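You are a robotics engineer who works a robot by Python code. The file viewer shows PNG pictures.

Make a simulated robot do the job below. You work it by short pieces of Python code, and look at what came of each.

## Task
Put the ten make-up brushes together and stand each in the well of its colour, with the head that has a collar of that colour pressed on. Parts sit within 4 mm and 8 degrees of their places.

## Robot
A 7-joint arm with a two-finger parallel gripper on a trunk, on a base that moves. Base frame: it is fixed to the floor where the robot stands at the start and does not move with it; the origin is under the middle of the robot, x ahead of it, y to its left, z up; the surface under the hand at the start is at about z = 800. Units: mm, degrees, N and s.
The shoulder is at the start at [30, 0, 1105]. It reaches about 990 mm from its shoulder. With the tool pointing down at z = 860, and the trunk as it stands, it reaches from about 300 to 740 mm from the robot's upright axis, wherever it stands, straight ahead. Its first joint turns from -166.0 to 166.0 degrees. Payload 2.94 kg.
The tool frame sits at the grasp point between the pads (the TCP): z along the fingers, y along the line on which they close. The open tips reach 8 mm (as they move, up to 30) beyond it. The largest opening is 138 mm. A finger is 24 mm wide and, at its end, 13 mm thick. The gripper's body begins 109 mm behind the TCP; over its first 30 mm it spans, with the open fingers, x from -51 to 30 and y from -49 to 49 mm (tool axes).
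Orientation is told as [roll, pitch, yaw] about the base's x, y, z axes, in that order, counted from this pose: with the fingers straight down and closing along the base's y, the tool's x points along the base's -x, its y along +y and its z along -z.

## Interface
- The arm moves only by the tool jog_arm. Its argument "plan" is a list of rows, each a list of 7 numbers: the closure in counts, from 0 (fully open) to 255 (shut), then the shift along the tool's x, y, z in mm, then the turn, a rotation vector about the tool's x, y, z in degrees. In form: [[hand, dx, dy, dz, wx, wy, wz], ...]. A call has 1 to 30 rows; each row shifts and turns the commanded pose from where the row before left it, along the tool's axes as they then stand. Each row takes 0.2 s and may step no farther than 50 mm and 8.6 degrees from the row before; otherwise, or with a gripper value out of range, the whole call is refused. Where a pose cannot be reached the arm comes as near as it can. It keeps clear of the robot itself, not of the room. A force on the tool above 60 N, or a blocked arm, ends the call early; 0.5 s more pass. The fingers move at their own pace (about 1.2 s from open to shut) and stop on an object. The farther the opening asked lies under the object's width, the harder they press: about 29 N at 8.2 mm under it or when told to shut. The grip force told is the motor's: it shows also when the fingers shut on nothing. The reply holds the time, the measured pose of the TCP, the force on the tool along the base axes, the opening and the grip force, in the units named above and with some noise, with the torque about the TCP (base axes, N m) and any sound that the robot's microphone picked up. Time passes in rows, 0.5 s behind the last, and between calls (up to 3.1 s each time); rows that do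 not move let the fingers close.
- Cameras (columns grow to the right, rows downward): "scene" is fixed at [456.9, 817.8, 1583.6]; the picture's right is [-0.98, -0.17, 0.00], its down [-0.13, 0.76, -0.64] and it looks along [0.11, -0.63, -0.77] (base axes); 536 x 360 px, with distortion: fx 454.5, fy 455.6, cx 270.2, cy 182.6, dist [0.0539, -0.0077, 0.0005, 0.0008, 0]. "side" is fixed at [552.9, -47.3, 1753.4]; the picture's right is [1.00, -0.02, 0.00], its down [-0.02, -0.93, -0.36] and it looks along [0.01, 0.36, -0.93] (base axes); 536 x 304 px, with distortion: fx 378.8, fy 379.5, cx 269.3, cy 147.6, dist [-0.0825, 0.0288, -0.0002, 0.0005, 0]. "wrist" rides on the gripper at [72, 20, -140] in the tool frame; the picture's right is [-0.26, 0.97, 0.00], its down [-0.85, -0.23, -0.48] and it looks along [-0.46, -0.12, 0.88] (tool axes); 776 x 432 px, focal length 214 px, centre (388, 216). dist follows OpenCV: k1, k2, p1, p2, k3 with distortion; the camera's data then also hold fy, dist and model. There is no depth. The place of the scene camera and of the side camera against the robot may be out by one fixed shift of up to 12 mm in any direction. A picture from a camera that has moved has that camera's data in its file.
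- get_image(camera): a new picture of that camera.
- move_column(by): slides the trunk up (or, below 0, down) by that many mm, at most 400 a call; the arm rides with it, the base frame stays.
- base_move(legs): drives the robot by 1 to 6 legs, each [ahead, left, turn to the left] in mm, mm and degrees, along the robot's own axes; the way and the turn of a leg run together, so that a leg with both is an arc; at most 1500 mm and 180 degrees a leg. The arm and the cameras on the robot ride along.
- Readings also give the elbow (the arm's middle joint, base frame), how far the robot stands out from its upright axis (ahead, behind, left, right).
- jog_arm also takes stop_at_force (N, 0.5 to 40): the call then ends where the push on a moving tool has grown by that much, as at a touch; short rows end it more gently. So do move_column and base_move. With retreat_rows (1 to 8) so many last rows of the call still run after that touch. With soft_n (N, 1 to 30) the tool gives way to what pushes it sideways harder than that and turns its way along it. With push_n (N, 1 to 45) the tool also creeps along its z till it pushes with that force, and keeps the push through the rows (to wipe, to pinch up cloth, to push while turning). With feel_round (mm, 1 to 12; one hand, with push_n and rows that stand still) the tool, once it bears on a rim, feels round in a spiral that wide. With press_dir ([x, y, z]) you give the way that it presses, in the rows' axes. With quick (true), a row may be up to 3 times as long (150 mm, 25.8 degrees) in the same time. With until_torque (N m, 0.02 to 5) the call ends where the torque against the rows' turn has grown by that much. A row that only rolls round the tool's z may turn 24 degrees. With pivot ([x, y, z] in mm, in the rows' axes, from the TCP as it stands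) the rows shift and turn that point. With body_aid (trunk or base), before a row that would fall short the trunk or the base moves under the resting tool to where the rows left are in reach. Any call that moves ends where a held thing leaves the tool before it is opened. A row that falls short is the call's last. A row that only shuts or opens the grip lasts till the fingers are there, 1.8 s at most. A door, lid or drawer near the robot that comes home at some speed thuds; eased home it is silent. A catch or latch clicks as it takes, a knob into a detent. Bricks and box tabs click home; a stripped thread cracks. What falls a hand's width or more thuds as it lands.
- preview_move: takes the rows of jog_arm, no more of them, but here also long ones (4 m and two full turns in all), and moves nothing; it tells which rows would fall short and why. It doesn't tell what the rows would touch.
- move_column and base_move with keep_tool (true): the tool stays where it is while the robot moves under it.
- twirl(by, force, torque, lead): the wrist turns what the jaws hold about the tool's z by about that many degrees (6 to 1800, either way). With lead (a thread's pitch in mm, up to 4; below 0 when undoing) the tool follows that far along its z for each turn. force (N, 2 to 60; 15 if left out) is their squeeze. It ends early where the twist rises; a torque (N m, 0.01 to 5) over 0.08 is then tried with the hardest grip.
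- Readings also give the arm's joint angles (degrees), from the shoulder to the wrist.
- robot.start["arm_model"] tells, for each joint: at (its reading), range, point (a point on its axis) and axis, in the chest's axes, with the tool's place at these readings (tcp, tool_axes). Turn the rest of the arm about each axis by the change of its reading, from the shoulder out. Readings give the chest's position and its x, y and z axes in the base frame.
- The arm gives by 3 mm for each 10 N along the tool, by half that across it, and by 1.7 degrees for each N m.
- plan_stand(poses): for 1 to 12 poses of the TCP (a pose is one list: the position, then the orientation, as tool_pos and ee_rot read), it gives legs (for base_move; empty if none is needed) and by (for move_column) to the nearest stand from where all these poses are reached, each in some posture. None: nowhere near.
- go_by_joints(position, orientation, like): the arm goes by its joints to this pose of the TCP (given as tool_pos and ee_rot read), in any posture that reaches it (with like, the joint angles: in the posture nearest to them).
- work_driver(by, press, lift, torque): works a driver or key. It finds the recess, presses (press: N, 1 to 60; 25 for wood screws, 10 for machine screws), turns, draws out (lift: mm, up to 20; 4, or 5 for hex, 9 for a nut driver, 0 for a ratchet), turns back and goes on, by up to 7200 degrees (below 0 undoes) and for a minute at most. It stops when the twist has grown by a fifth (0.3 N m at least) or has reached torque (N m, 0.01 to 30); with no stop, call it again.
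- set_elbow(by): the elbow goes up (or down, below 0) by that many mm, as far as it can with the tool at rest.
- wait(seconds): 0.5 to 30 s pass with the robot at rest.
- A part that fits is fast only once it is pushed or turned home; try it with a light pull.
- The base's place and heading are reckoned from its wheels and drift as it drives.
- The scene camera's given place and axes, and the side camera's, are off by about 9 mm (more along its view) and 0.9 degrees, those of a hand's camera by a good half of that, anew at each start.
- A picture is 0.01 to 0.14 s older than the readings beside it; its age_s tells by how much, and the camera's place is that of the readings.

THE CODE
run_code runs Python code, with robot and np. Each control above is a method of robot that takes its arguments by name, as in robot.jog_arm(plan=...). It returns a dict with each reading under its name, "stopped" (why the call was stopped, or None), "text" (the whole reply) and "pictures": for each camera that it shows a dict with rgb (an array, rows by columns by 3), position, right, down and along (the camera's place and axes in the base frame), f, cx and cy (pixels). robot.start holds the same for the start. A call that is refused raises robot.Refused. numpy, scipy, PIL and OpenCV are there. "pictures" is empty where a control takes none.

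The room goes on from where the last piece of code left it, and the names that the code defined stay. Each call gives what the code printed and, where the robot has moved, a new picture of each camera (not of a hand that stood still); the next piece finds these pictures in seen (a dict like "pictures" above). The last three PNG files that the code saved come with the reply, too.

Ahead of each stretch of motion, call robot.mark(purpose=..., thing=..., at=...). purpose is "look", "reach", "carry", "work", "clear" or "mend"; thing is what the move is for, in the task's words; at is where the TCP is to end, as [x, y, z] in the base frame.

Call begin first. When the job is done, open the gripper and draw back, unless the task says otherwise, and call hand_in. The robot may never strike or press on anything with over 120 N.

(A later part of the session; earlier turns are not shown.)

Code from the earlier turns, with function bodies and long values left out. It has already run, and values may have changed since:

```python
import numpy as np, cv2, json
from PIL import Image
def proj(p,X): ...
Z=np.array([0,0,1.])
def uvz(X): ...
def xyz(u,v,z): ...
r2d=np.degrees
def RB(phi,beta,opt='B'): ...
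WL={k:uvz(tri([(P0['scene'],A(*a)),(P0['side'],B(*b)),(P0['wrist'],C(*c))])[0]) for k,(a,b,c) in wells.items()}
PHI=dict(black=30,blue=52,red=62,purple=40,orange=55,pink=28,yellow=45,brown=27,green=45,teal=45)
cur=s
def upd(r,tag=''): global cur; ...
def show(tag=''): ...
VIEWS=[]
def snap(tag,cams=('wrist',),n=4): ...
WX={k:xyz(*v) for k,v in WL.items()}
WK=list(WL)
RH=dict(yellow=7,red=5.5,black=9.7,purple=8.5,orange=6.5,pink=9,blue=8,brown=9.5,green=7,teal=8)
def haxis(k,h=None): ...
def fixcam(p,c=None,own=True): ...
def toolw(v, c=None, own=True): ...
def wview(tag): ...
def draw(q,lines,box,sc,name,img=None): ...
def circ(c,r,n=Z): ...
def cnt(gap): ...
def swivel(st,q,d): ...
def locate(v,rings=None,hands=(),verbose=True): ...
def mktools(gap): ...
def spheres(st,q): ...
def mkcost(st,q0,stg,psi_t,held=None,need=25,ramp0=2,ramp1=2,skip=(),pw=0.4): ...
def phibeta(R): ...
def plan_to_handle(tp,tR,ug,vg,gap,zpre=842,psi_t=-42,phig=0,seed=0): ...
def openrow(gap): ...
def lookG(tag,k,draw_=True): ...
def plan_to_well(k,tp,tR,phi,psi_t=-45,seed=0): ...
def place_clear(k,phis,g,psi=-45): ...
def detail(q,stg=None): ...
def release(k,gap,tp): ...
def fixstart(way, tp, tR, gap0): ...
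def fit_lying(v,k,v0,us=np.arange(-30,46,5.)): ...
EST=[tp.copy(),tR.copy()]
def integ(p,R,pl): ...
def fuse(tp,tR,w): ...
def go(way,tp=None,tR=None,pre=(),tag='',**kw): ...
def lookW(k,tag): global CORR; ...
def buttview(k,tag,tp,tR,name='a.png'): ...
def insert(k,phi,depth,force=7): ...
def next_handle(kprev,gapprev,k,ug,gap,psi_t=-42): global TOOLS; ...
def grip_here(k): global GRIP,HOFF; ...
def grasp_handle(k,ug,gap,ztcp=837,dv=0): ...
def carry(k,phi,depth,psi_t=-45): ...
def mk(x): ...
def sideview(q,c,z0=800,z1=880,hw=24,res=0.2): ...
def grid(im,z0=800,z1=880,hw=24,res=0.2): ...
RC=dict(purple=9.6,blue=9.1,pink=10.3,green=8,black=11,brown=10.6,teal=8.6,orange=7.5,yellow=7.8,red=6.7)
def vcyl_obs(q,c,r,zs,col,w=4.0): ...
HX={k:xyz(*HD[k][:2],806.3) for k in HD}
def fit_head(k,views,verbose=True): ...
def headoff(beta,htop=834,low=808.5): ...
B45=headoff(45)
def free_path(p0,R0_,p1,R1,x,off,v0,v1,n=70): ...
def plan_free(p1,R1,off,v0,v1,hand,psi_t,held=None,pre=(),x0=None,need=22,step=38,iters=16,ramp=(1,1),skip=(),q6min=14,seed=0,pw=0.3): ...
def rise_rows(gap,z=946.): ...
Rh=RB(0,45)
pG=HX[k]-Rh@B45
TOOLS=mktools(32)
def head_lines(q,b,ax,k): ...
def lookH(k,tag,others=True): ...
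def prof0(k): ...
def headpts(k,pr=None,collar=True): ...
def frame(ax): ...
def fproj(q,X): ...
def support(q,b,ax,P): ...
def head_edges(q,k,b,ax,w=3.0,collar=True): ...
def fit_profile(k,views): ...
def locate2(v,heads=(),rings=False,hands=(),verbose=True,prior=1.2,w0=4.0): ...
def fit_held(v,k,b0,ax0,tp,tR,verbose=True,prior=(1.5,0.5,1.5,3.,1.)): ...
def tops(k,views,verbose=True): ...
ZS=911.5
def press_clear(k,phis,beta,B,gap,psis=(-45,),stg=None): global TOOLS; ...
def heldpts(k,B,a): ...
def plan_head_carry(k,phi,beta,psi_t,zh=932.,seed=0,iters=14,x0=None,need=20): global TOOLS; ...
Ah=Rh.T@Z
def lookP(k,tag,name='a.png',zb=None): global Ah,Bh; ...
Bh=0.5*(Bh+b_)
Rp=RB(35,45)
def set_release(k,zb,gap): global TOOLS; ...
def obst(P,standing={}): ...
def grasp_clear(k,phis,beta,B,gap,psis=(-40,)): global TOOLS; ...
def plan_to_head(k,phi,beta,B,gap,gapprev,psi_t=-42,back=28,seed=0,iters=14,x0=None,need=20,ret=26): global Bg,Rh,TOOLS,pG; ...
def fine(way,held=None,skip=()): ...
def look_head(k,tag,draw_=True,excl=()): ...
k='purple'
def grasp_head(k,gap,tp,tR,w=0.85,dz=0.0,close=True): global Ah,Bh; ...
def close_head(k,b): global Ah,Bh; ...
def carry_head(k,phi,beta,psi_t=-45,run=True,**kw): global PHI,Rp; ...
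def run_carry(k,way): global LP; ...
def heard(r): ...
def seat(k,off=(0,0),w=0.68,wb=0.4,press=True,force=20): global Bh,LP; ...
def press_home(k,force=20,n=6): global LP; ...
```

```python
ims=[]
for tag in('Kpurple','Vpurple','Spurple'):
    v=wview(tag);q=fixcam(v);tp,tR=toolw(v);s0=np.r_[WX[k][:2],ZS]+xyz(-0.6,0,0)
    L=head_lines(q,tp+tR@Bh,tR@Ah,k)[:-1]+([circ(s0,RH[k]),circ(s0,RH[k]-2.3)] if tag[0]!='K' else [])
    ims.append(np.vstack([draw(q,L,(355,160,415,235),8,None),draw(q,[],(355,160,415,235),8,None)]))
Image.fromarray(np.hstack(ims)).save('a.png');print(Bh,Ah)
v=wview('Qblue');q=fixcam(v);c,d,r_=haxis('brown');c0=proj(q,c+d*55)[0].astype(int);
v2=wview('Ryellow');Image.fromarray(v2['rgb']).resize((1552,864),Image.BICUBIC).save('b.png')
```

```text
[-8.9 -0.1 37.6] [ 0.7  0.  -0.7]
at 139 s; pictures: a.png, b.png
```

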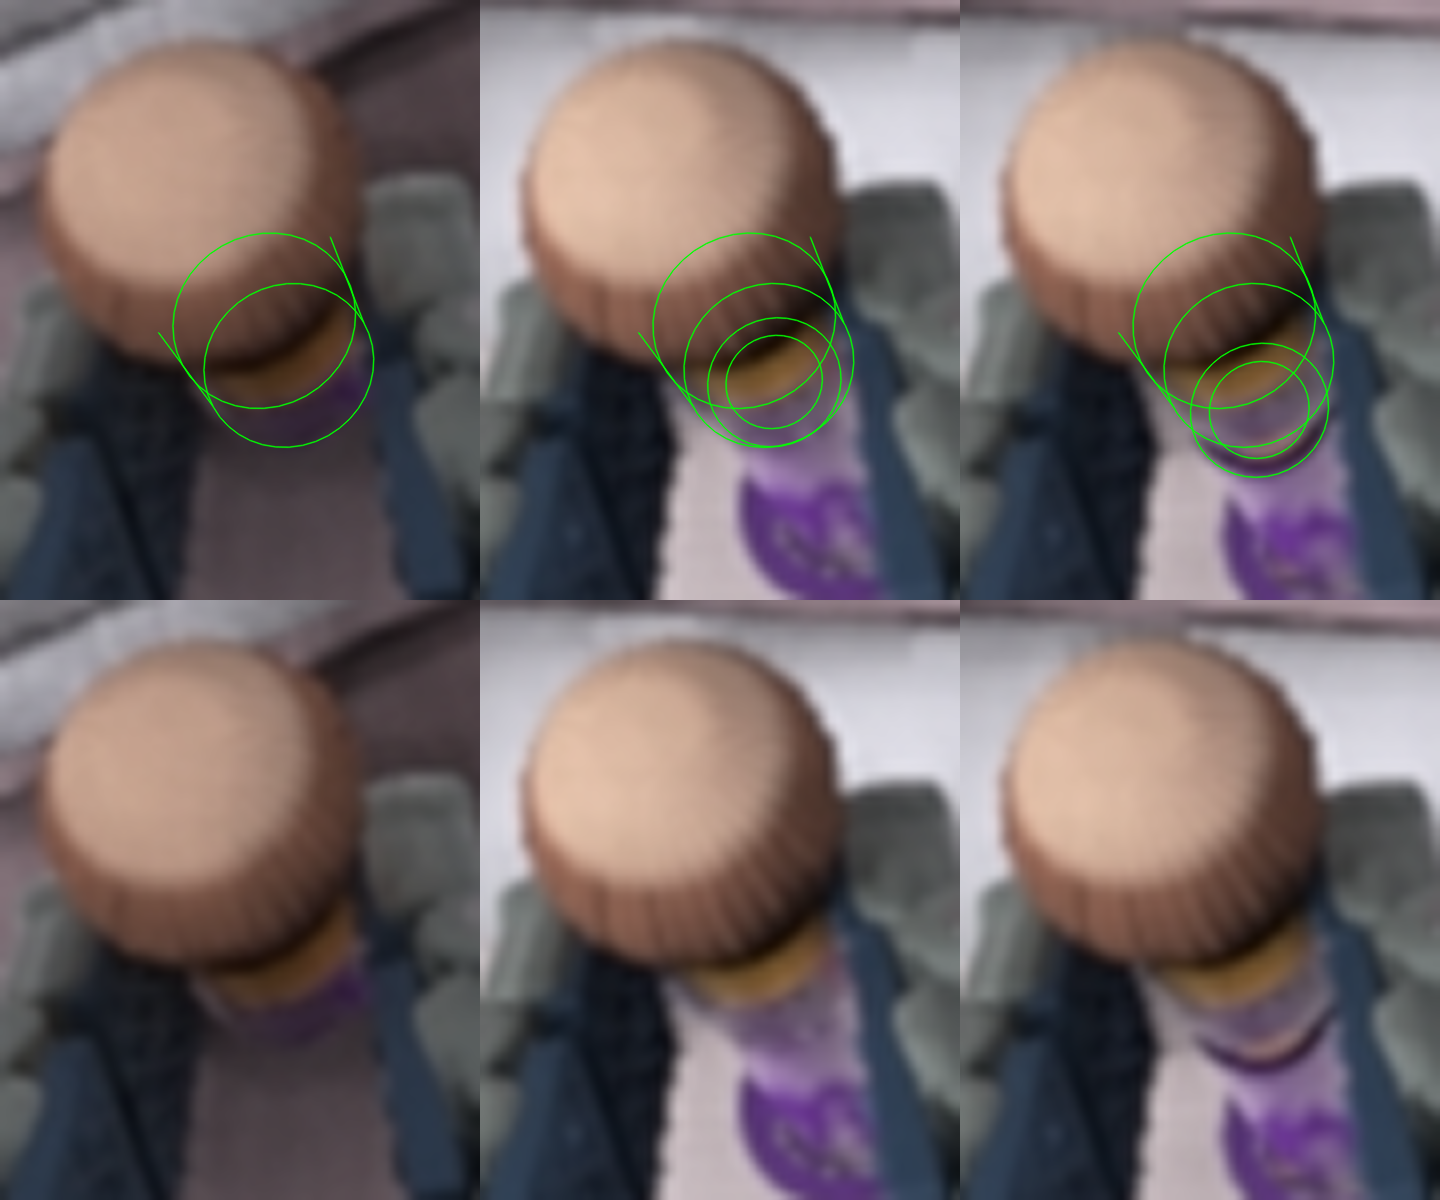

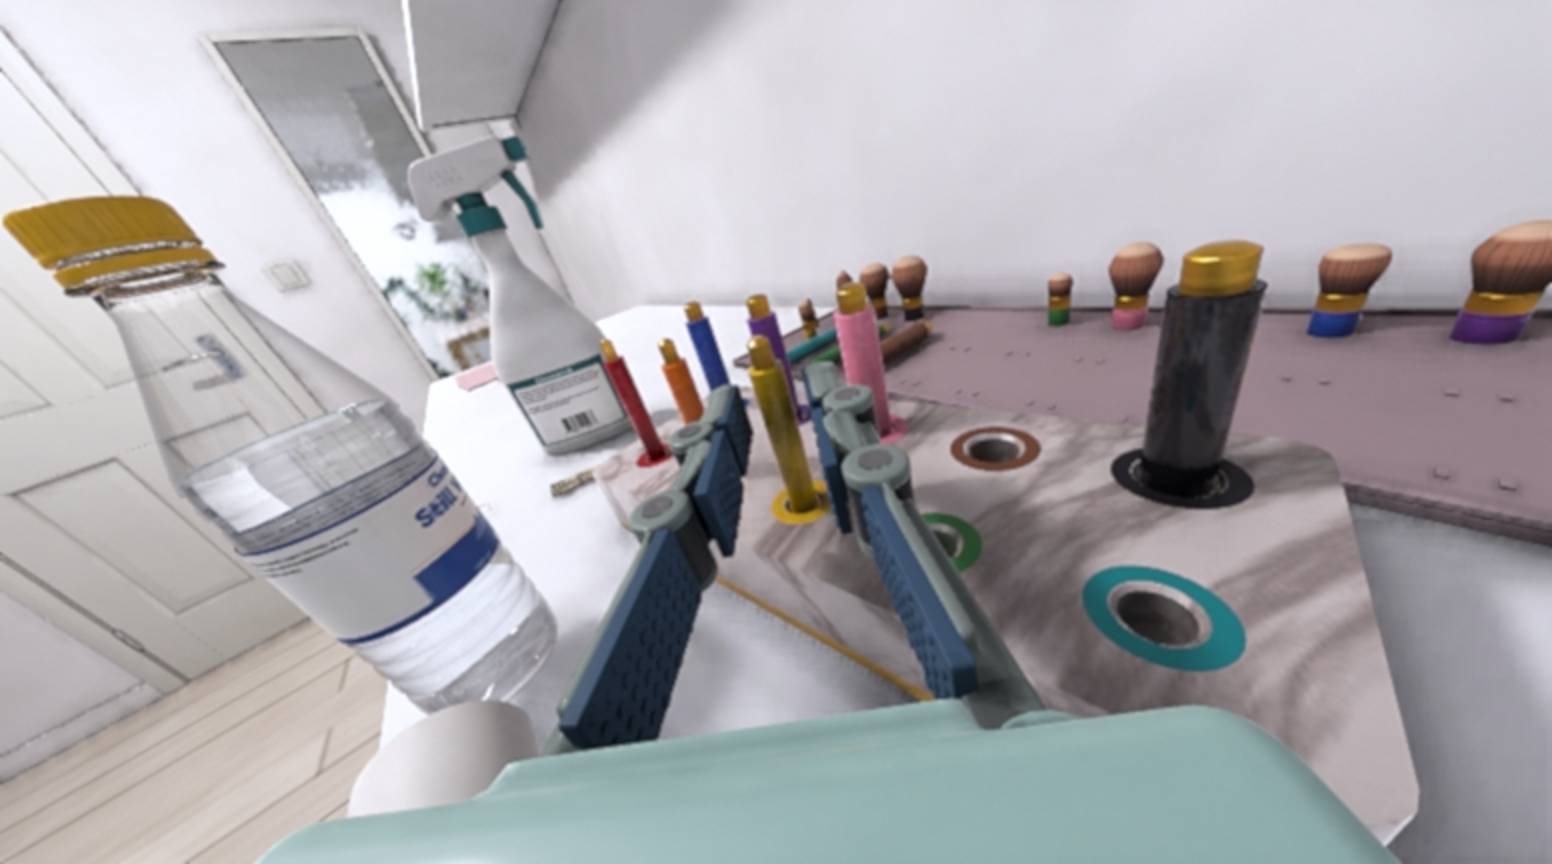

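```python
tgt=np.r_[WX[k][:2],0]+xyz(-0.8,0,0);h=cnt(2*RC[k]-10)
robot.mark(purpose='mend',thing=k+' brush head',at=[float(a) for a in tgt+Z*ZS-Rp@Bh])
R_=EST[1].copy()
r=go([(tgt+Z*z-R_@Bh,R_,h) for z in(926,924,921,917,913,910)],tag='seat',stop_at_force=7);print(heard(r))
LP=lookP(k,'S2'+k);o,tp,tR,b_,a_=LP;fuse(tp,tR,1)
```

```text
seat uvz [597.5 164.7 951.6] rpy [-0.3, 45.1, -149.7] F [0.4, 0.5, 1.1] M [0.04, 0.01, 0.0] gap 21.4 28.5 q [48.3, 46.5, 79.4, 140.5, 51.8, -36.5, 97.0] stop stopped in row 6: the force on the tool changed by as much as was asked; the commanded pose now lies on the row's line, as far along as the tool got t 140.6
   (stopped; estimate reset to reading)
[]
rings {'black': 56, 'teal': 72, 'brown': 72, 'green': 72, 'orange': 56} shift [-0.6  0.9 -0.4]
held [-9.3 -0.  37.9] tilt [-1.7 -0.2] n 44 collar 6 res 0.24
head bottom [616.1 172.6 918.3] prior [616.1 172.7 918.9] well [616.4 171.8 844.3] axis [  2.4   0.9 100. ]
   meas-est [-0.5  0.7 -0. ] [ 0.  -0.2 -0.1]
at 141 s; pictures: scene, wrist, side, a.png
```

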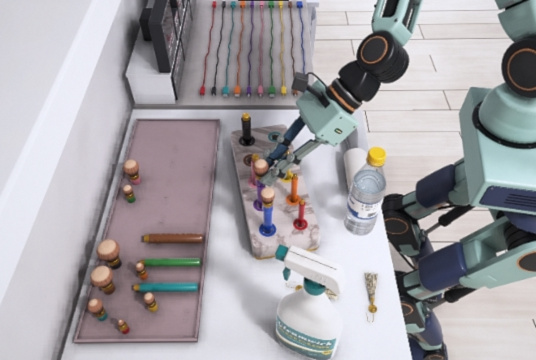

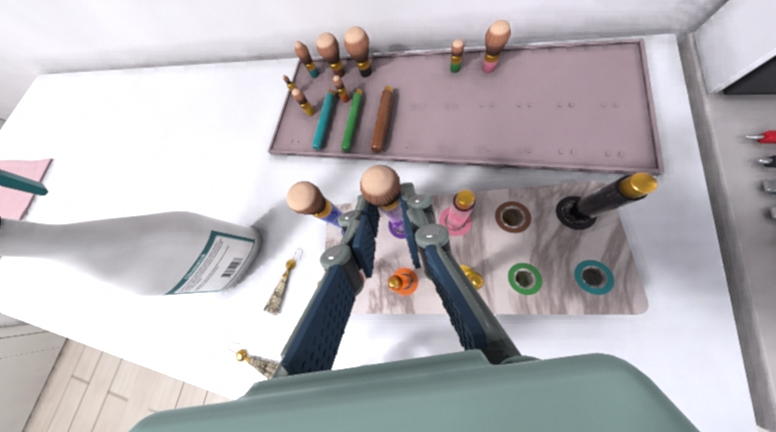

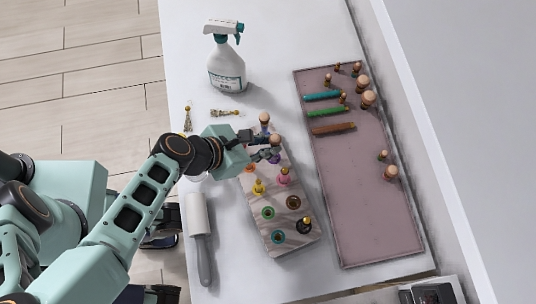

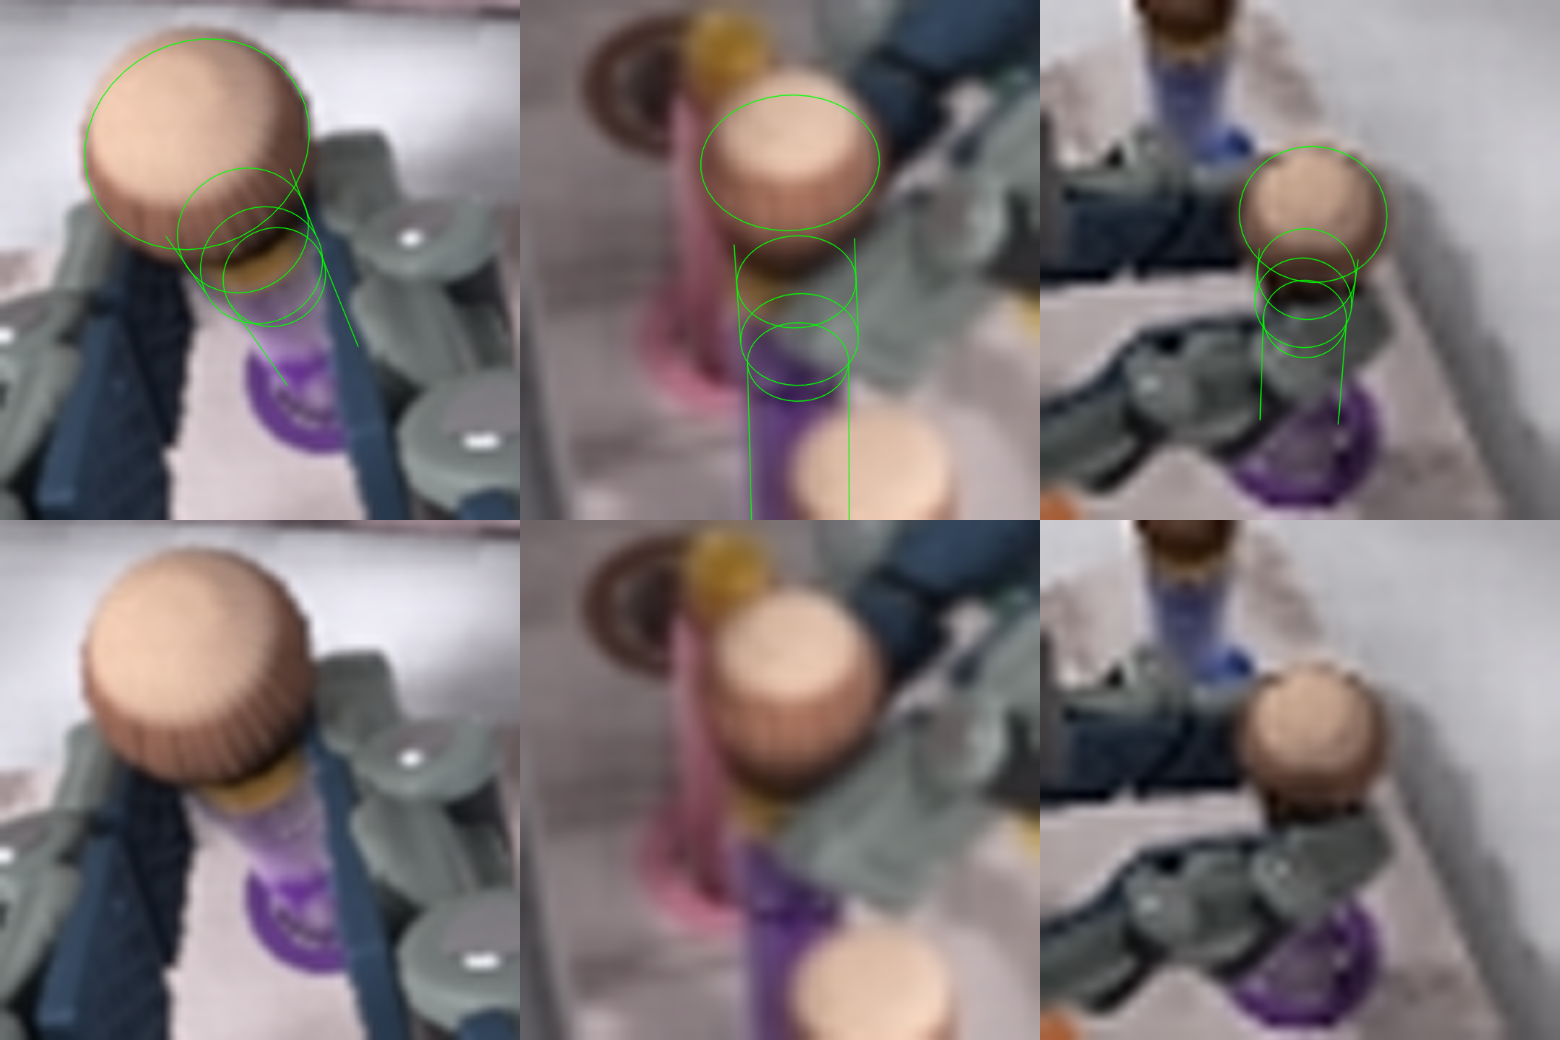

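```python
def pull(k,dz=13.):
    global LP
    b=EST[0]+EST[1]@Bh;d=(np.r_[WX[k][:2],0]-b)*0.4;d[2]=dz;u_=EST[1].T@d/2;h=cnt(2*RC[k]-10)
    r=upd(robot.jog_arm(plan=[[h,*[float(a) for a in u_],0,0,0]]*2,stop_at_force=30),'pull');show('pull');print(heard(r))
    LP=lookP(k,'U'+k);fuse(LP[1],LP[2],1)
robot.mark(purpose='work',thing=k+' brush head',at=[float(a) for a in tgt+Z*ZS-Rp@Bh])
r=press_home(k)
if any('snap' in l for l in heard(r)): pull(k)
```

```text
press uvz [596.3 164.8 947.1] rpy [0.4, 45.8, -149.4] F [-0.3, -0.3, 19.8] M [0.11, -0.29, 0.02] gap 21.4 28.7 q [47.2, 48.2, 78.4, 140.9, 49.1, -38.8, 98.3] stop None t 142.3
['mean force: [0.0, -0.42, 13.79]', 'heard: snap']
rings {'black': 53, 'teal': 72, 'brown': 72, 'green': 72} shift [ 0.9 -0.7 -1.7]
held [-9.  -0.  37.6] tilt [-2.  -0.1] n 44 collar 6 res 0.22
head bottom [616.4 173.1 913.7] prior [616.5 173.1 913.8] well [616.4 171.8 844.3] axis [  1.7   1.5 100. ]
   meas-est [-0.1  0.7 -5.2] [-0.3 -0.8 -0.1]
pull uvz [596.4 164.3 950.6] rpy [-0.2, 45.2, -149.7] F [-0.1, -0.1, 0.8] M [0.02, 0.0, -0.01] gap 21.4 28.8 q [48.0, 46.6, 79.2, 140.7, 51.4, -37.0, 97.5] stop None t 143.3
[]
rings {'black': 50, 'teal': 70, 'brown': 72, 'green': 72} shift [-0.3  0.4 -0.5]
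held [-9.  -0.  37.6] tilt [-2.  -0.1] n 45 collar 7 res 0.22
head bottom [615.5 172.2 917.2] prior [615.5 172.2 917.4] well [616.4 171.8 844.3] axis [ 3.2  1.3 99.9]
   meas-est [-0.5 -1.   3.8] [ 0.1  0.8 -0. ]
at 143 s; pictures: scene, wrist, side, a.png
```

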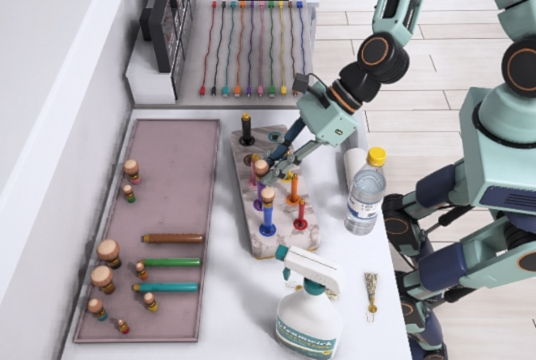

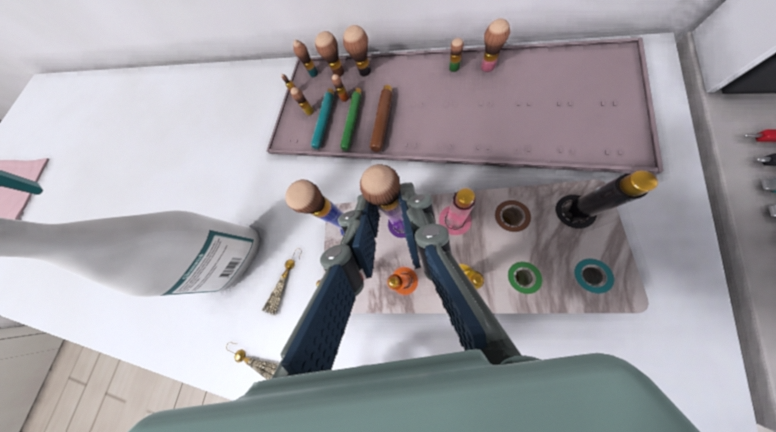

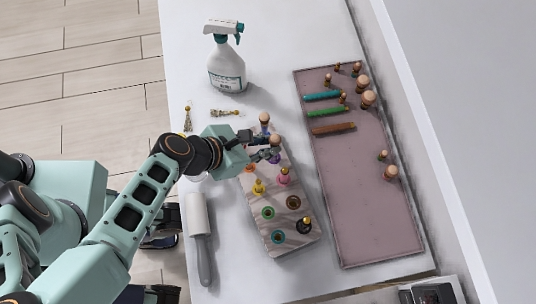

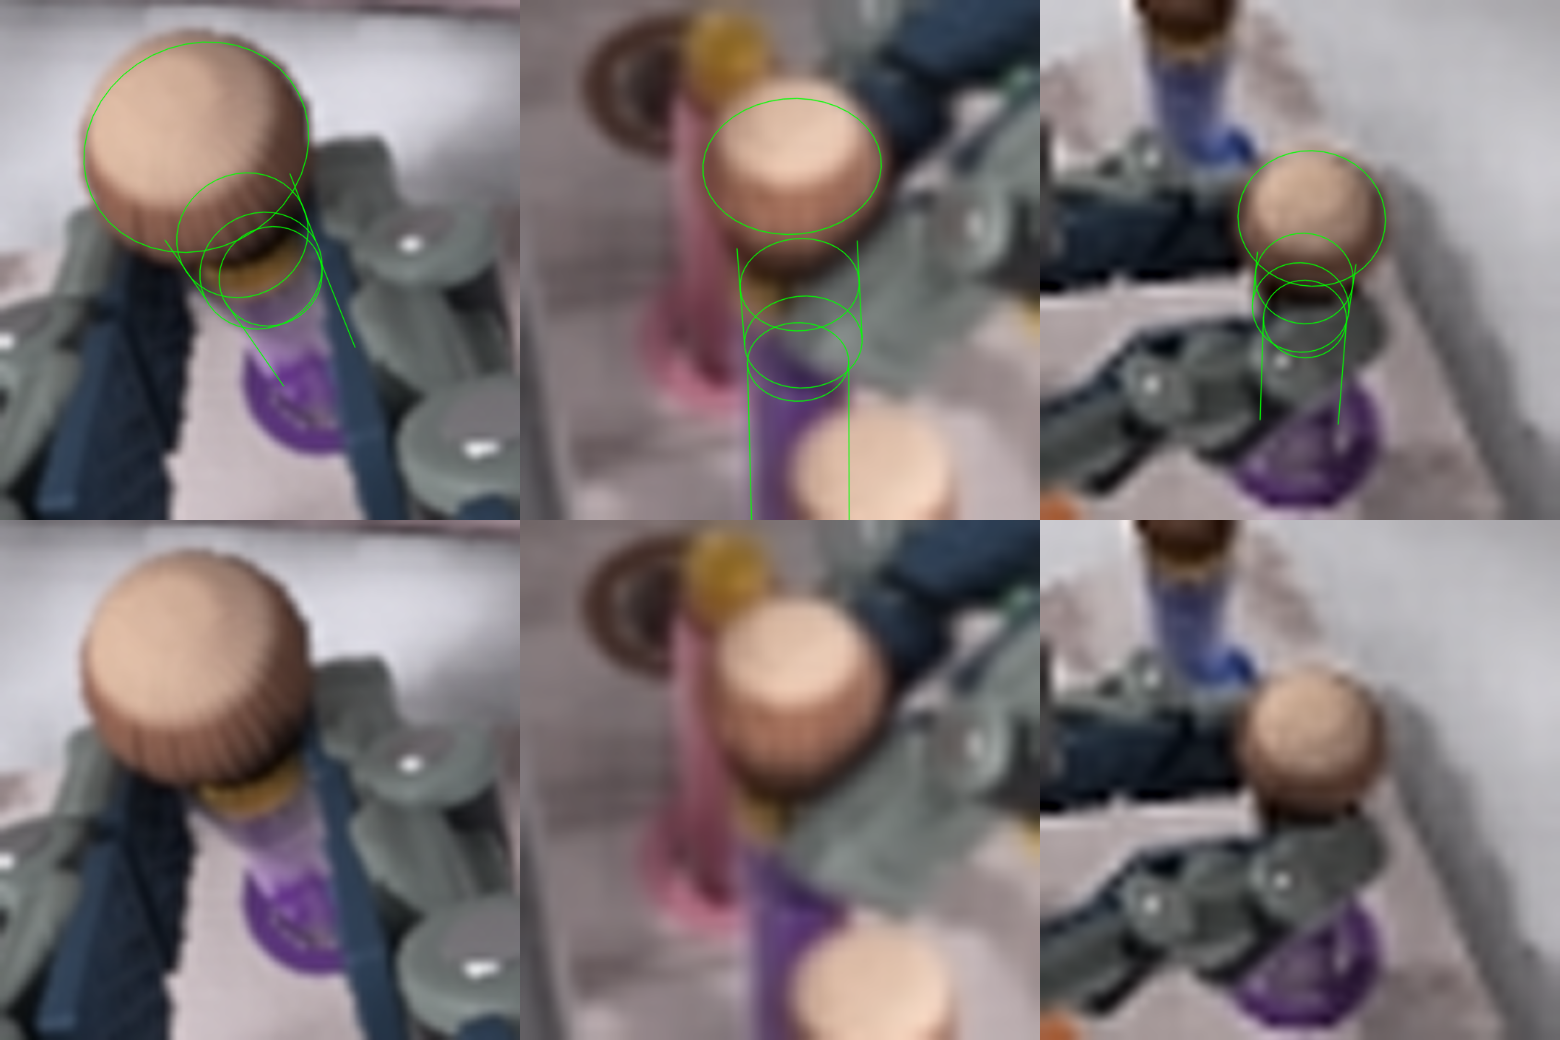

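```python
def cmp(k,tags,name='a.png'):
    rows=[]
    for c_,hw,sc in(('scene',12,18),('wrist',18,12)):
        ims=[]
        for t in tags:
            v=[v for v in VIEWS if v['tag']==t and v['cam']==c_][-1];q=fixcam(v)
            c0=(proj(q,np.r_[WX[k][:2],ZS+2])[0] if c_=='scene' else np.array([389,213])).astype(int)
            im=v['f32'][c0[1]-hw:c0[1]+hw,c0[0]-hw:c0[0]+hw];im=np.clip((im-15)*(1.5 if c_=='scene' else 1.2),0,255).astype(np.uint8);ims.append(cv2.resize(im,None,fx=sc,fy=sc,interpolation=cv2.INTER_CUBIC))
        rows.append(np.hstack(ims))
    Image.fromarray(np.vstack(rows)).save(name)
cmp('purple',['S2purple','Tpurple','Upurple']);cmp('blue',['Sblue','Tblue','Ublue'],'b.png')
```

```text
at 143 s; pictures: a.png, b.png
```

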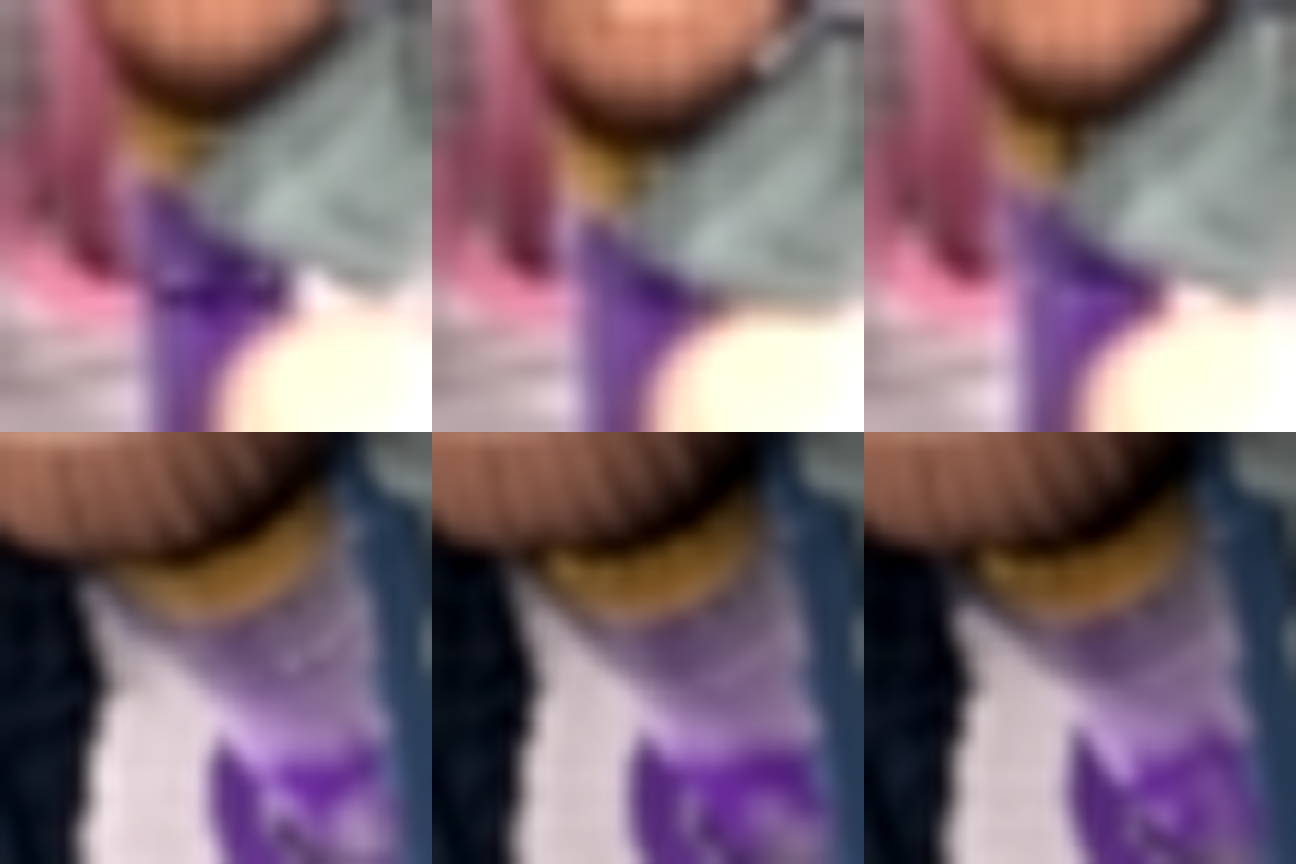

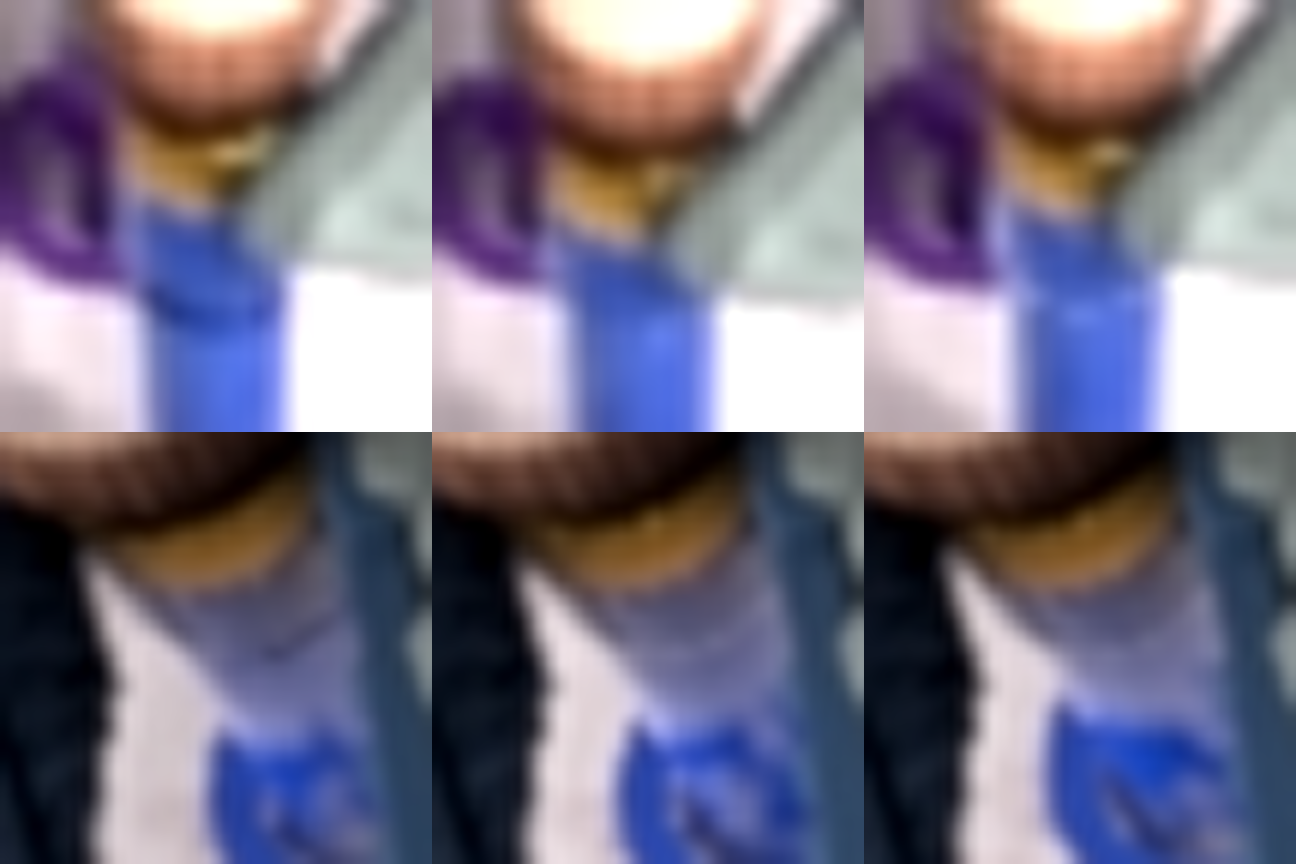

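```python
def after_release(k):
    o=snap('X'+k,('wrist',));v=o['wrist'];tp,tR=locate(v,WK,(),False);b_,a_=fit_held(v,k,Bh,Ah,tp,tR,prior=(2,2,2,1.5,1.5));print('standing',uvz(tp+tR@b_),uvz(tR@a_*100),'well',WL[k]);fuse(tp,tR,0.6)
set_release('purple',912.0,33);after_release('purple')
grasp_clear('pink',(-10,-5,0,5,10),45,B45,33)
press_clear('pink',(0,5,10,15,20,25,30),45,B45,34,(-45,))
```

```text
set uvz [597.  164.7 947.2] rpy [0.1, 45.5, -149.7] F [-0.1, -0.1, 5.0] M [0.12, -0.1, -0.02] gap 21.4 28.9 q [47.7, 47.7, 78.5, 140.8, 49.8, -37.9, 97.9] stop None t 144.0
open uvz [597.  164.6 947.3] rpy [0.1, 45.5, -149.7] F [0.0, 0.8, 0.0] M [-0.02, -0.01, -0.06] gap 32.5 0.0 q [47.7, 47.6, 78.6, 140.9, 49.8, -37.9, 98.0] stop None t 145.0
[]
held [-9.2 -0.1 36.7] tilt [-0.6  0.3] n 43 collar 5 res 0.22
standing [616.  171.  913.9] [  0.4  -0.2 100. ] well [616.4 171.8 844.3]
   meas-est [ 0.6 -0.6  1.3] [-0.1 -0.4  0. ]
-10 psi -40 q [  11.   67.   44.   82. -115.   37.  -85.] [(2.1, 'tray', 'tool'), (8.1, 'table', 'tool'), (9.0, 'h_green', 'tool'), (36.1, 'wall', 'tool')]
-5 psi -40 q [  13.   66.   44.   84. -116.   33.  -88.] [(2.1, 'tray', 'tool'), (8.1, 'table', 'tool'), (12.0, 'h_green', 'tool'), (38.6, 'wall', 'tool')]
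0 psi -40 q [  15.   66.   44.   84. -117.   28.  -92.] [(2.1, 'tray', 'tool'), (8.1, 'table', 'tool'), (15.1, 'h_green', 'tool'), (41.1, 'wall', 'tool')]
5 psi -40 q [  17.   66.   44.   84. -116.   23.  -98.] [(2.1, 'tray', 'tool'), (8.1, 'table', 'tool'), (15.6, 'h_green', 'tool'), (38.6, 'wall', 'tool')]
10 psi -40 q [  18.   66.   44.   83. -112.   18. -107.] [(2.1, 'tray', 'tool'), (8.1, 'table', 'tool'), (15.0, 'h_green', 'tool'), (36.1, 'wall', 'tool')]
0 psi -45 q [  44.   46.   77.  140. -125.   52.  -69.] [(11.0, 's_purple', 'tool'), (29.0, 's_yellow', 'tool')]
5 psi -45 q [  48.   46.   77.  141. -127.   46.  -73.] [(13.8, 's_purple', 'tool'), (31.6, 's_yellow', 'tool')]
10 psi -45 q [  51.   46.   77.  141. -130.   41.  -77.] [(16.8, 's_purple', 'tool'), (33.7, 's_yellow', 'tool')]
15 psi -45 q [  54.   46.   77.  140. -131.   35.  -82.] [(19.9, 's_purple', 'tool'), (32.8, 's_yellow', 'tool')]
20 psi -45 q [  57.   46.   76.  139. -132.   28.  -88.] [(21.2, 's_purple', 'tool'), (30.7, 's_yellow', 'tool')]
25 psi -45 q [  59.   47.   75.  138. -130.   22.  -95.] [(20.7, 's_purple', 'tool'), (27.8, 's_yellow', 'tool')]
30 psi -45 q [  60.   47.   74.  136. -126.   16. -105.] [(20.7, 's_purple', 'tool'), (25.1, 's_yellow', 'tool')]
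at 145 s; pictures: scene, wrist, side
```

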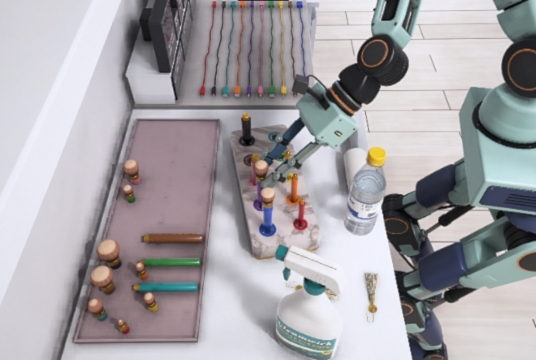

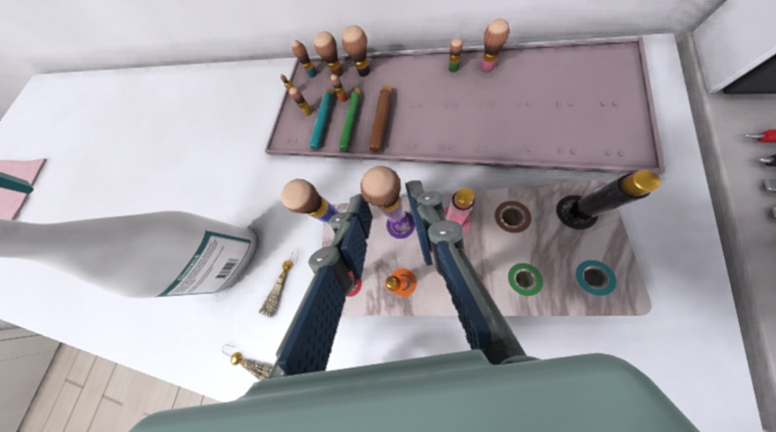

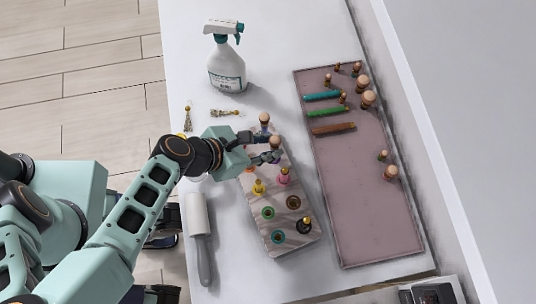

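```python
def goto_head(k,phi,beta,B,gap,gapprev,kprev,run=True,**kw):
    way,info=plan_to_head(k,phi,beta,B,gap,gapprev,**kw);print([uvz(p+R@[0,0,29]).round().tolist() for p,R,h in way]);f=fine(way)
    bad=[a for a in f if a[0]<(3 if a[1] in('s_'+str(kprev),'h_'+k) else 11)]
    if bad or info['dq']>20 or info['spread']>20 or not run: print('CHECK',bad);return way
    return run_goto(k,way)
def run_goto(k,way):
    global LH
    robot.mark(purpose='reach',thing=k+' brush head',at=[float(a) for a in pG])
    r=go(way,tag='P'+k);LH=look_head(k,'P'+k)
k='pink';way=goto_head('pink',4,45,np.array([-7.,0,37.3]),34,33,'purple',ret=40)
```

```text
cost 51.1 [ 18.  -11.8  53.3 -23.3   0.3  62.1  -2.    1.1   2.1  -0.    0.1]
0 [570.6 154.6 977.7] w [ 389.   88. 1169.] [ 57.  40.  87. 144.  56. -33.  97.] psi -42 dq 9.0 11 s_purple/tool  err 0.0
3 [ 643.9  125.3 1012.1] w [ 463.   70. 1208.] [ 53.  31.  78. 130.  78. -19.  78.] psi -32 dq 7.0 23 s_purple/tool  err 0.0
6 [734.4 100.3 976.4] w [ 547.   75. 1172.] [ 37.  43.  65. 116.  73. -29.  81.] psi -39 dq 7.0 70 s_purple/tool  err 0.0
9 [813.9  81.3 911.4] w [ 623.   65. 1104.] [ 28.  57.  57. 101.  66. -31.  81.] psi -45 dq 5.0 49 h_pink/tool  err 0.0
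11 [856.9  75.3 857.4] w [ 665.   62. 1050.] [ 23.  67.  53.  90.  62. -30.  80.] psi -47 dq 5.0 6 h_pink/tool  err 0.0
12 [(9, -49, -31, 83, 58), (9, -47, -30, 84, 56), (10, -44, -28, 85, 55)] [11. 17. 11. 23. 51. 66. 70. 63. 69. 49. 19.  6.] 
[[590.0, 162.0, 957.0], [598.0, 154.0, 983.0], [630.0, 142.0, 989.0], [663.0, 131.0, 991.0], [697.0, 121.0, 991.0], [727.0, 111.0, 976.0], [754.0, 103.0, 956.0], [782.0, 96.0, 935.0], [809.0, 89.0, 914.0], [834.0, 83.0, 891.0], [858.0, 78.0, 865.0], [877.0, 77.0, 837.0]]
[(2.7, 's_purple', 1.1, 'tool', 'smooth'), (5.8, 'h_pink', 13.5, 'tool', 'smooth'), (18.0, 'h_green', 13.5, 'tool', 'smooth'), (21.2, 's_pink', 0.1, 'tool', 'raw'), (21.4, 's_blue', 0.8, 'tool', 'smooth'), (21.7, 'tray', 12.0, 'tool', 'raw'), (27.7, 'table', 12.0, 'tool', 'raw')]
CHECK [(2.7, 's_purple', 1.1, 'tool', 'smooth')]
at 145 s; pictures: none, as the robot has not moved
```

```python
def plan_to_head(k,phi,beta,B,gap,gapprev,psi_t=-42,back=28,seed=0,iters=14,x0=None,need=20,ret=26,ret2=(16,12),v0=None):
    global TOOLS,Rh,pG,Bg
    TOOLS=mktools(max(gap,gapprev));Rh=RB(phi,beta);Bg=B.copy();pG=HX[k]-Rh@B;zt=EST[1][:,2]
    pre=[(EST[0]-zt*ret,EST[1].copy(),cnt(gapprev)),(EST[0]-zt*(ret+ret2[0])+Z*ret2[1],EST[1].copy(),cnt(gapprev))] if ret else []
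    return plan_free(pG-Rh[:,2]*back,Rh,np.array([0,0,25.]),Z*12 if v0 is None else v0,-Rh[:,2]*14+Z*6,cnt(gap),psi_t,pre=pre,x0=x0 or [0,0,15,0,0,20,0,0,0,0,0],need=need,ramp=(1,2),seed=seed,iters=iters)
way=goto_head('pink',4,45,np.array([-7.,0,37.3]),34,33,'purple',x0=[10,-25,30,-10,-10,40,0,0,0,0,0])
```

```text
cost 49.0 [ -2.9  -5.1  49.8 -17.1   2.3  52.8  17.4  -8.6   1.   -0.1  -0.1]
0 [579.9 158.  963.8] w [ 398.   91. 1155.] [ 53.  44.  83. 143.  53. -35.  98.] psi -44 dq 5.0 5 s_purple/tool  err 0.0
3 [ 622.5  130.8 1007.6] w [ 420.   46. 1169.] [ 62.  50.  87. 140.  47. -31.  98.] psi -52 dq 8.0 15 s_purple/tool  err 0.0
6 [720.5 101.7 974. ] w [ 500.   16. 1108.] [ 55.  69.  78. 126.  33. -33.  99.] psi -66 dq 5.0 62 s_purple/tool  err 0.0
9 [809.4  81.4 912.4] w [ 606.   44. 1089.] [ 35.  63.  63. 105.  52. -31.  89.] psi -53 dq 9.0 52 h_pink/tool  err 0.0
11 [856.9  75.3 857.4] w [ 665.   62. 1050.] [ 24.  68.  55.  90.  62. -32.  79.] psi -50 dq 7.0 6 h_pink/tool  err 0.0
12 [(9, -51, -33, 61, 34), (9, -49, -31, 62, 33), (10, -46, -29, 62, 32)] [ 5. 13. 11. 15. 37. 52. 62. 55. 53. 53. 21.  6.] 
[[599.0, 165.0, 943.0], [589.0, 161.0, 967.0], [609.0, 153.0, 987.0], [644.0, 140.0, 990.0], [680.0, 128.0, 991.0], [713.0, 119.0, 979.0], [744.0, 111.0, 960.0], [774.0, 103.0, 939.0], [804.0, 94.0, 918.0], [831.0, 85.0, 894.0], [856.0, 78.0, 867.0], [877.0, 77.0, 837.0]]
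[(3.9, 's_purple', 1.5, 'tool', 'smooth'), (5.8, 'h_pink', 13.5, 'tool', 'smooth'), (18.0, 'h_green', 13.5, 'tool', 'smooth'), (21.4, 's_pink', 0.1, 'tool', 'raw'), (21.5, 's_blue', 0.0, 'tool', 'smooth'), (21.7, 'tray', 12.0, 'tool', 'raw'), (27.7, 'table', 12.0, 'tool', 'raw')]
Ppink uvz [856.7  76.6 856.5] rpy [-0.3, 44.1, -166.2] F [0.7, 0.6, 0.5] M [-0.03, -0.03, 0.01] gap 34.1 0.0 q [23.1, 67.2, 53.8, 89.5, 63.6, -30.8, 78.1] stop None t 147.9
view shift [-1.4 -1.2 -1.9] [0.07, -0.21, 0.08] {'orange': (47, 0.38), 'pink': (57, 0.43), 'green': (43, 0.33), 'black': (41, 0.6)}
tcp [857.4  75.4 854.2] [ 0.2 -0.5  0. ] head in tool [-4.6  0.2 62.7]
at 148 s; pictures: scene, wrist, side, a.png
```

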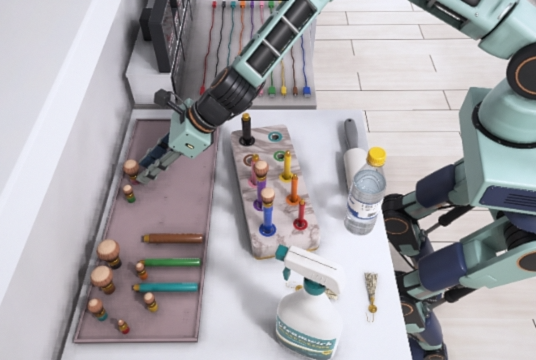

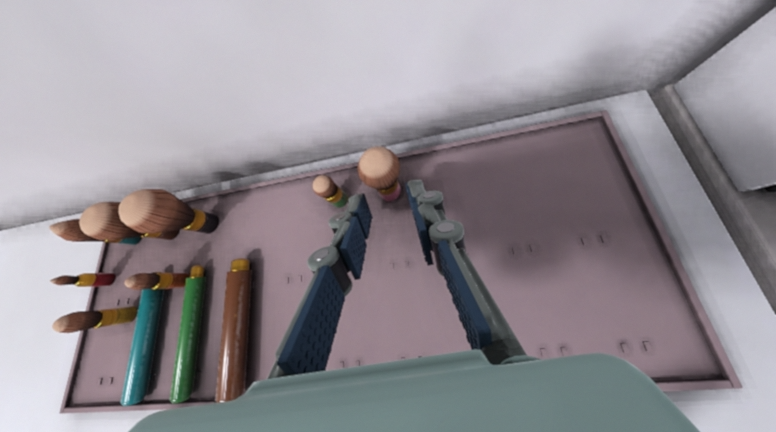

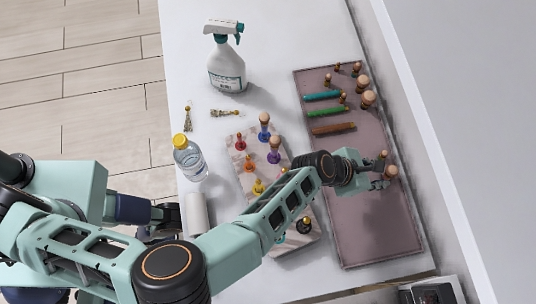

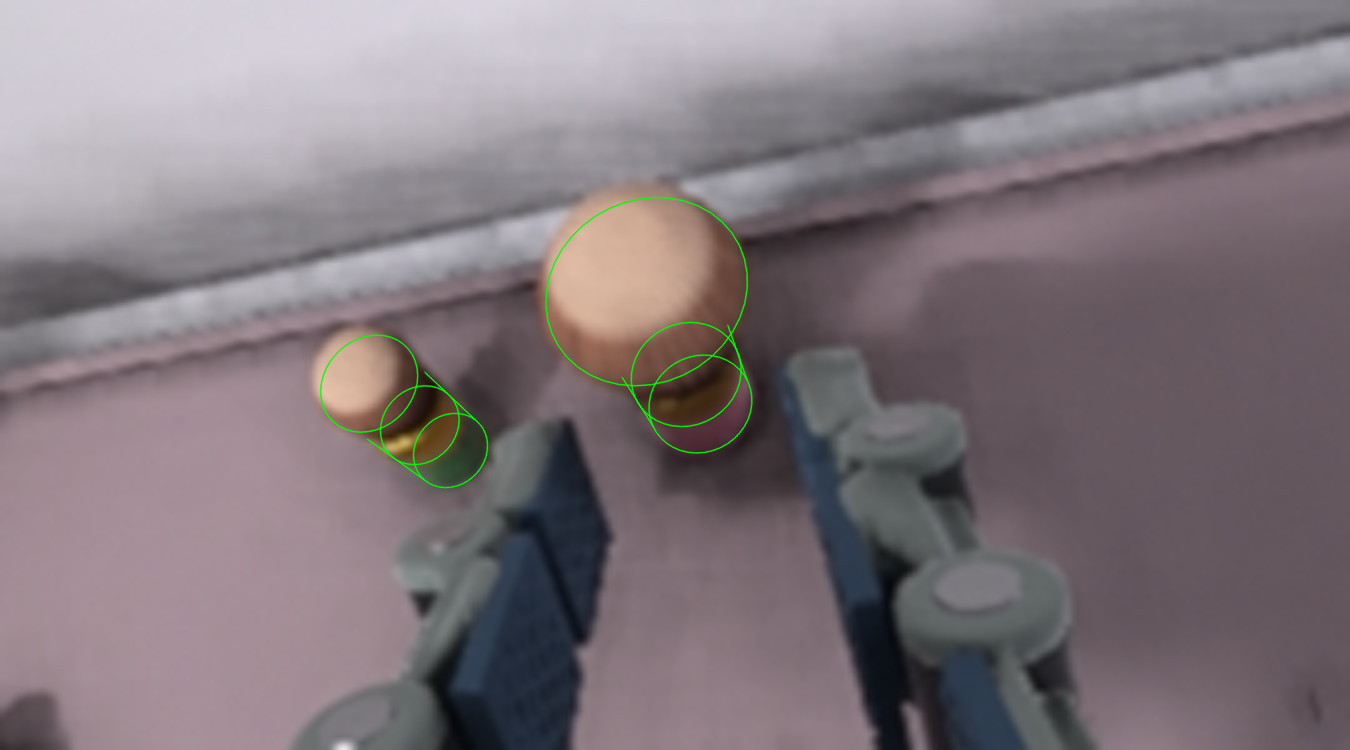

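```python
def close_head(k,b):
    global Bh,Ah
    r=upd(robot.jog_arm(plan=[openrow(2*RC[k]-10)]),'close');show('close');print(heard(r))
    o=snap('K'+k,('wrist',));v=o['wrist'];tp,tR=toolw(v);b0=b.copy();b0[1]=0;Ah=EST[1].T@Z;Ah[1]=0;Ah/=np.linalg.norm(Ah)
    b_,a_=fit_held(v,k,b0,Ah,tp,tR,prior=(.8,.4,.8,1.5,.7));Bh=b_;print('Bh',Bh,'2RC',2*RC[k])
    q=fixcam(v);draw(q,head_lines(q,tp+tR@b_,tR@a_,k),(330,130,450,240),6,'b.png')
    return cur['grip_force']>20 and -1.5<cur['finger_gap']-2*RC[k]<3.5 and np.linalg.norm(b_-b0)<2 and r2d(np.arccos(min(1,a_@Ah)))<3.5
ok=grasp_head('pink',32,*LH,w=0.55)
if ok: way=carry_head('pink',18,45)
```

```text
meas-est [ 0.5  0.  -3.2] [0.1 0.5 0.1]
in uvz [876.8  78.3 837. ] rpy [0.0, 44.8, -166.1] F [-0.2, 0.5, 0.4] M [0.03, 0.0, -0.01] gap 31.5 0.0 q [20.7, 70.5, 52.5, 84.4, 62.9, -29.6, 77.0] stop None t 149.4
view shift [-0.6 -2.6 -1.1] [0.31, -0.25, 0.02] {'orange': (46, 0.41), 'pink': (46, 0.39), 'green': (30, 0.42), 'black': (40, 0.68)}
tcp [876.5  76.1 835.8] [0.2 0.1 0. ] head in tool [-5.7 -0.5 36.1]
   meas-est [-0.1 -0.6 -1.8] [ 0.2 -0.1  0.1]
close uvz [876.8  78.3 837. ] rpy [0.0, 44.8, -166.1] F [-0.5, 0.9, -0.5] M [0.03, 0.04, -0.02] gap 21.2 28.7 q [20.8, 70.5, 52.5, 84.4, 62.9, -29.6, 77.1] stop None t 150.2
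['mean force: [0.22, -0.08, -0.12]']
held [-5.9  0.1 35.4] tilt [-0.9  0. ] n 41 collar 7 res 0.27
Bh [-5.9  0.1 35.4] 2RC 20.6
cost 42.3 [  6.7  -1.4   6.6 -25.    3.6  15.    7.3   4.    2.2   0.   -0. ]
0 [864.1  75.9 868.1] w [ 675.   48. 1062.] [ 24.  66.  54.  88.  70. -26.  72.] psi -48 dq 7.0 21 h_green/tool (29.7, 'tray') err 0.0
3 [764.2  82.9 913.1] w [ 586.   14. 1107.] [ 39.  57.  61. 109.  70. -20.  74.] psi -47 dq 7.0 45 s_black/tool (74.7, 'tray') err 0.0
6 [662.9  96.  953.6] w [ 485.   23. 1146.] [ 53.  49.  74. 128.  62. -23.  84.] psi -47 dq 6.0 25 s_pink/tool (34.4, 's_pink') err 0.0
8 [608.7 104.4 961.2] w [ 426.   45. 1154.] [ 59.  46.  81. 139.  55. -31.  89.] psi -46 dq 5.0 8 s_pink/tool (4.9, 's_pink') err 0.0
9 [(7, -47, -32, 73, 56), (7, -46, -30, 73, 55), (7, -44, -29, 73, 54)] [21. 45. 49. 45. 53. 39. 25. 14.  8.] [30. 45. 60. 75. 89. 68. 34. 13.  5.]
[[884.0, 79.0, 839.0], [850.0, 83.0, 854.0], [816.0, 87.0, 869.0], [783.0, 91.0, 884.0], [749.0, 96.0, 898.0], [715.0, 100.0, 911.0], [682.0, 105.0, 924.0], [649.0, 109.0, 938.0], [629.0, 111.0, 932.0]]
[(-1.6, 'H:tray', 0.0, 'raw'), (1.0, 'tray', 0.0, 'tool', 'smooth'), (4.4, 'H:table', 0.0, 'raw'), (4.9, 'H:s_pink', 9.0, 'raw'), (7.0, 'table', 0.0, 'tool', 'smooth'), (8.2, 's_pink', 9.8, 'tool', 'smooth'), (19.6, 'h_green', 0.8, 'tool', 'raw'), (24.3, 's_purple', 10.5, 'tool', 'smooth')]
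hover uvz [607.4 105.4 964.7] rpy [-0.2, 44.7, -152.3] F [-0.3, 0.4, -0.5] M [0.0, -0.01, 0.02] gap 21.2 28.6 q [58.9, 44.8, 81.4, 139.2, 56.7, -30.0, 88.6] stop None t 152.5
rings {'black': 45, 'teal': 72, 'brown': 61, 'yellow': 55, 'blue': 63, 'red': 38} shift [ 0.1  1.4 -1.7]
held [-6.2 -0.  35.7] tilt [-1.2  0.1] n 48 collar 10 res 0.37
head bottom [627.1 112.5 933.9] prior [627.1 112.3 934.4] well [628.5 110.7 844.3] axis [  2.6   0.7 100. ]
at 152 s; pictures: scene, wrist, side, b.png, a.png
```

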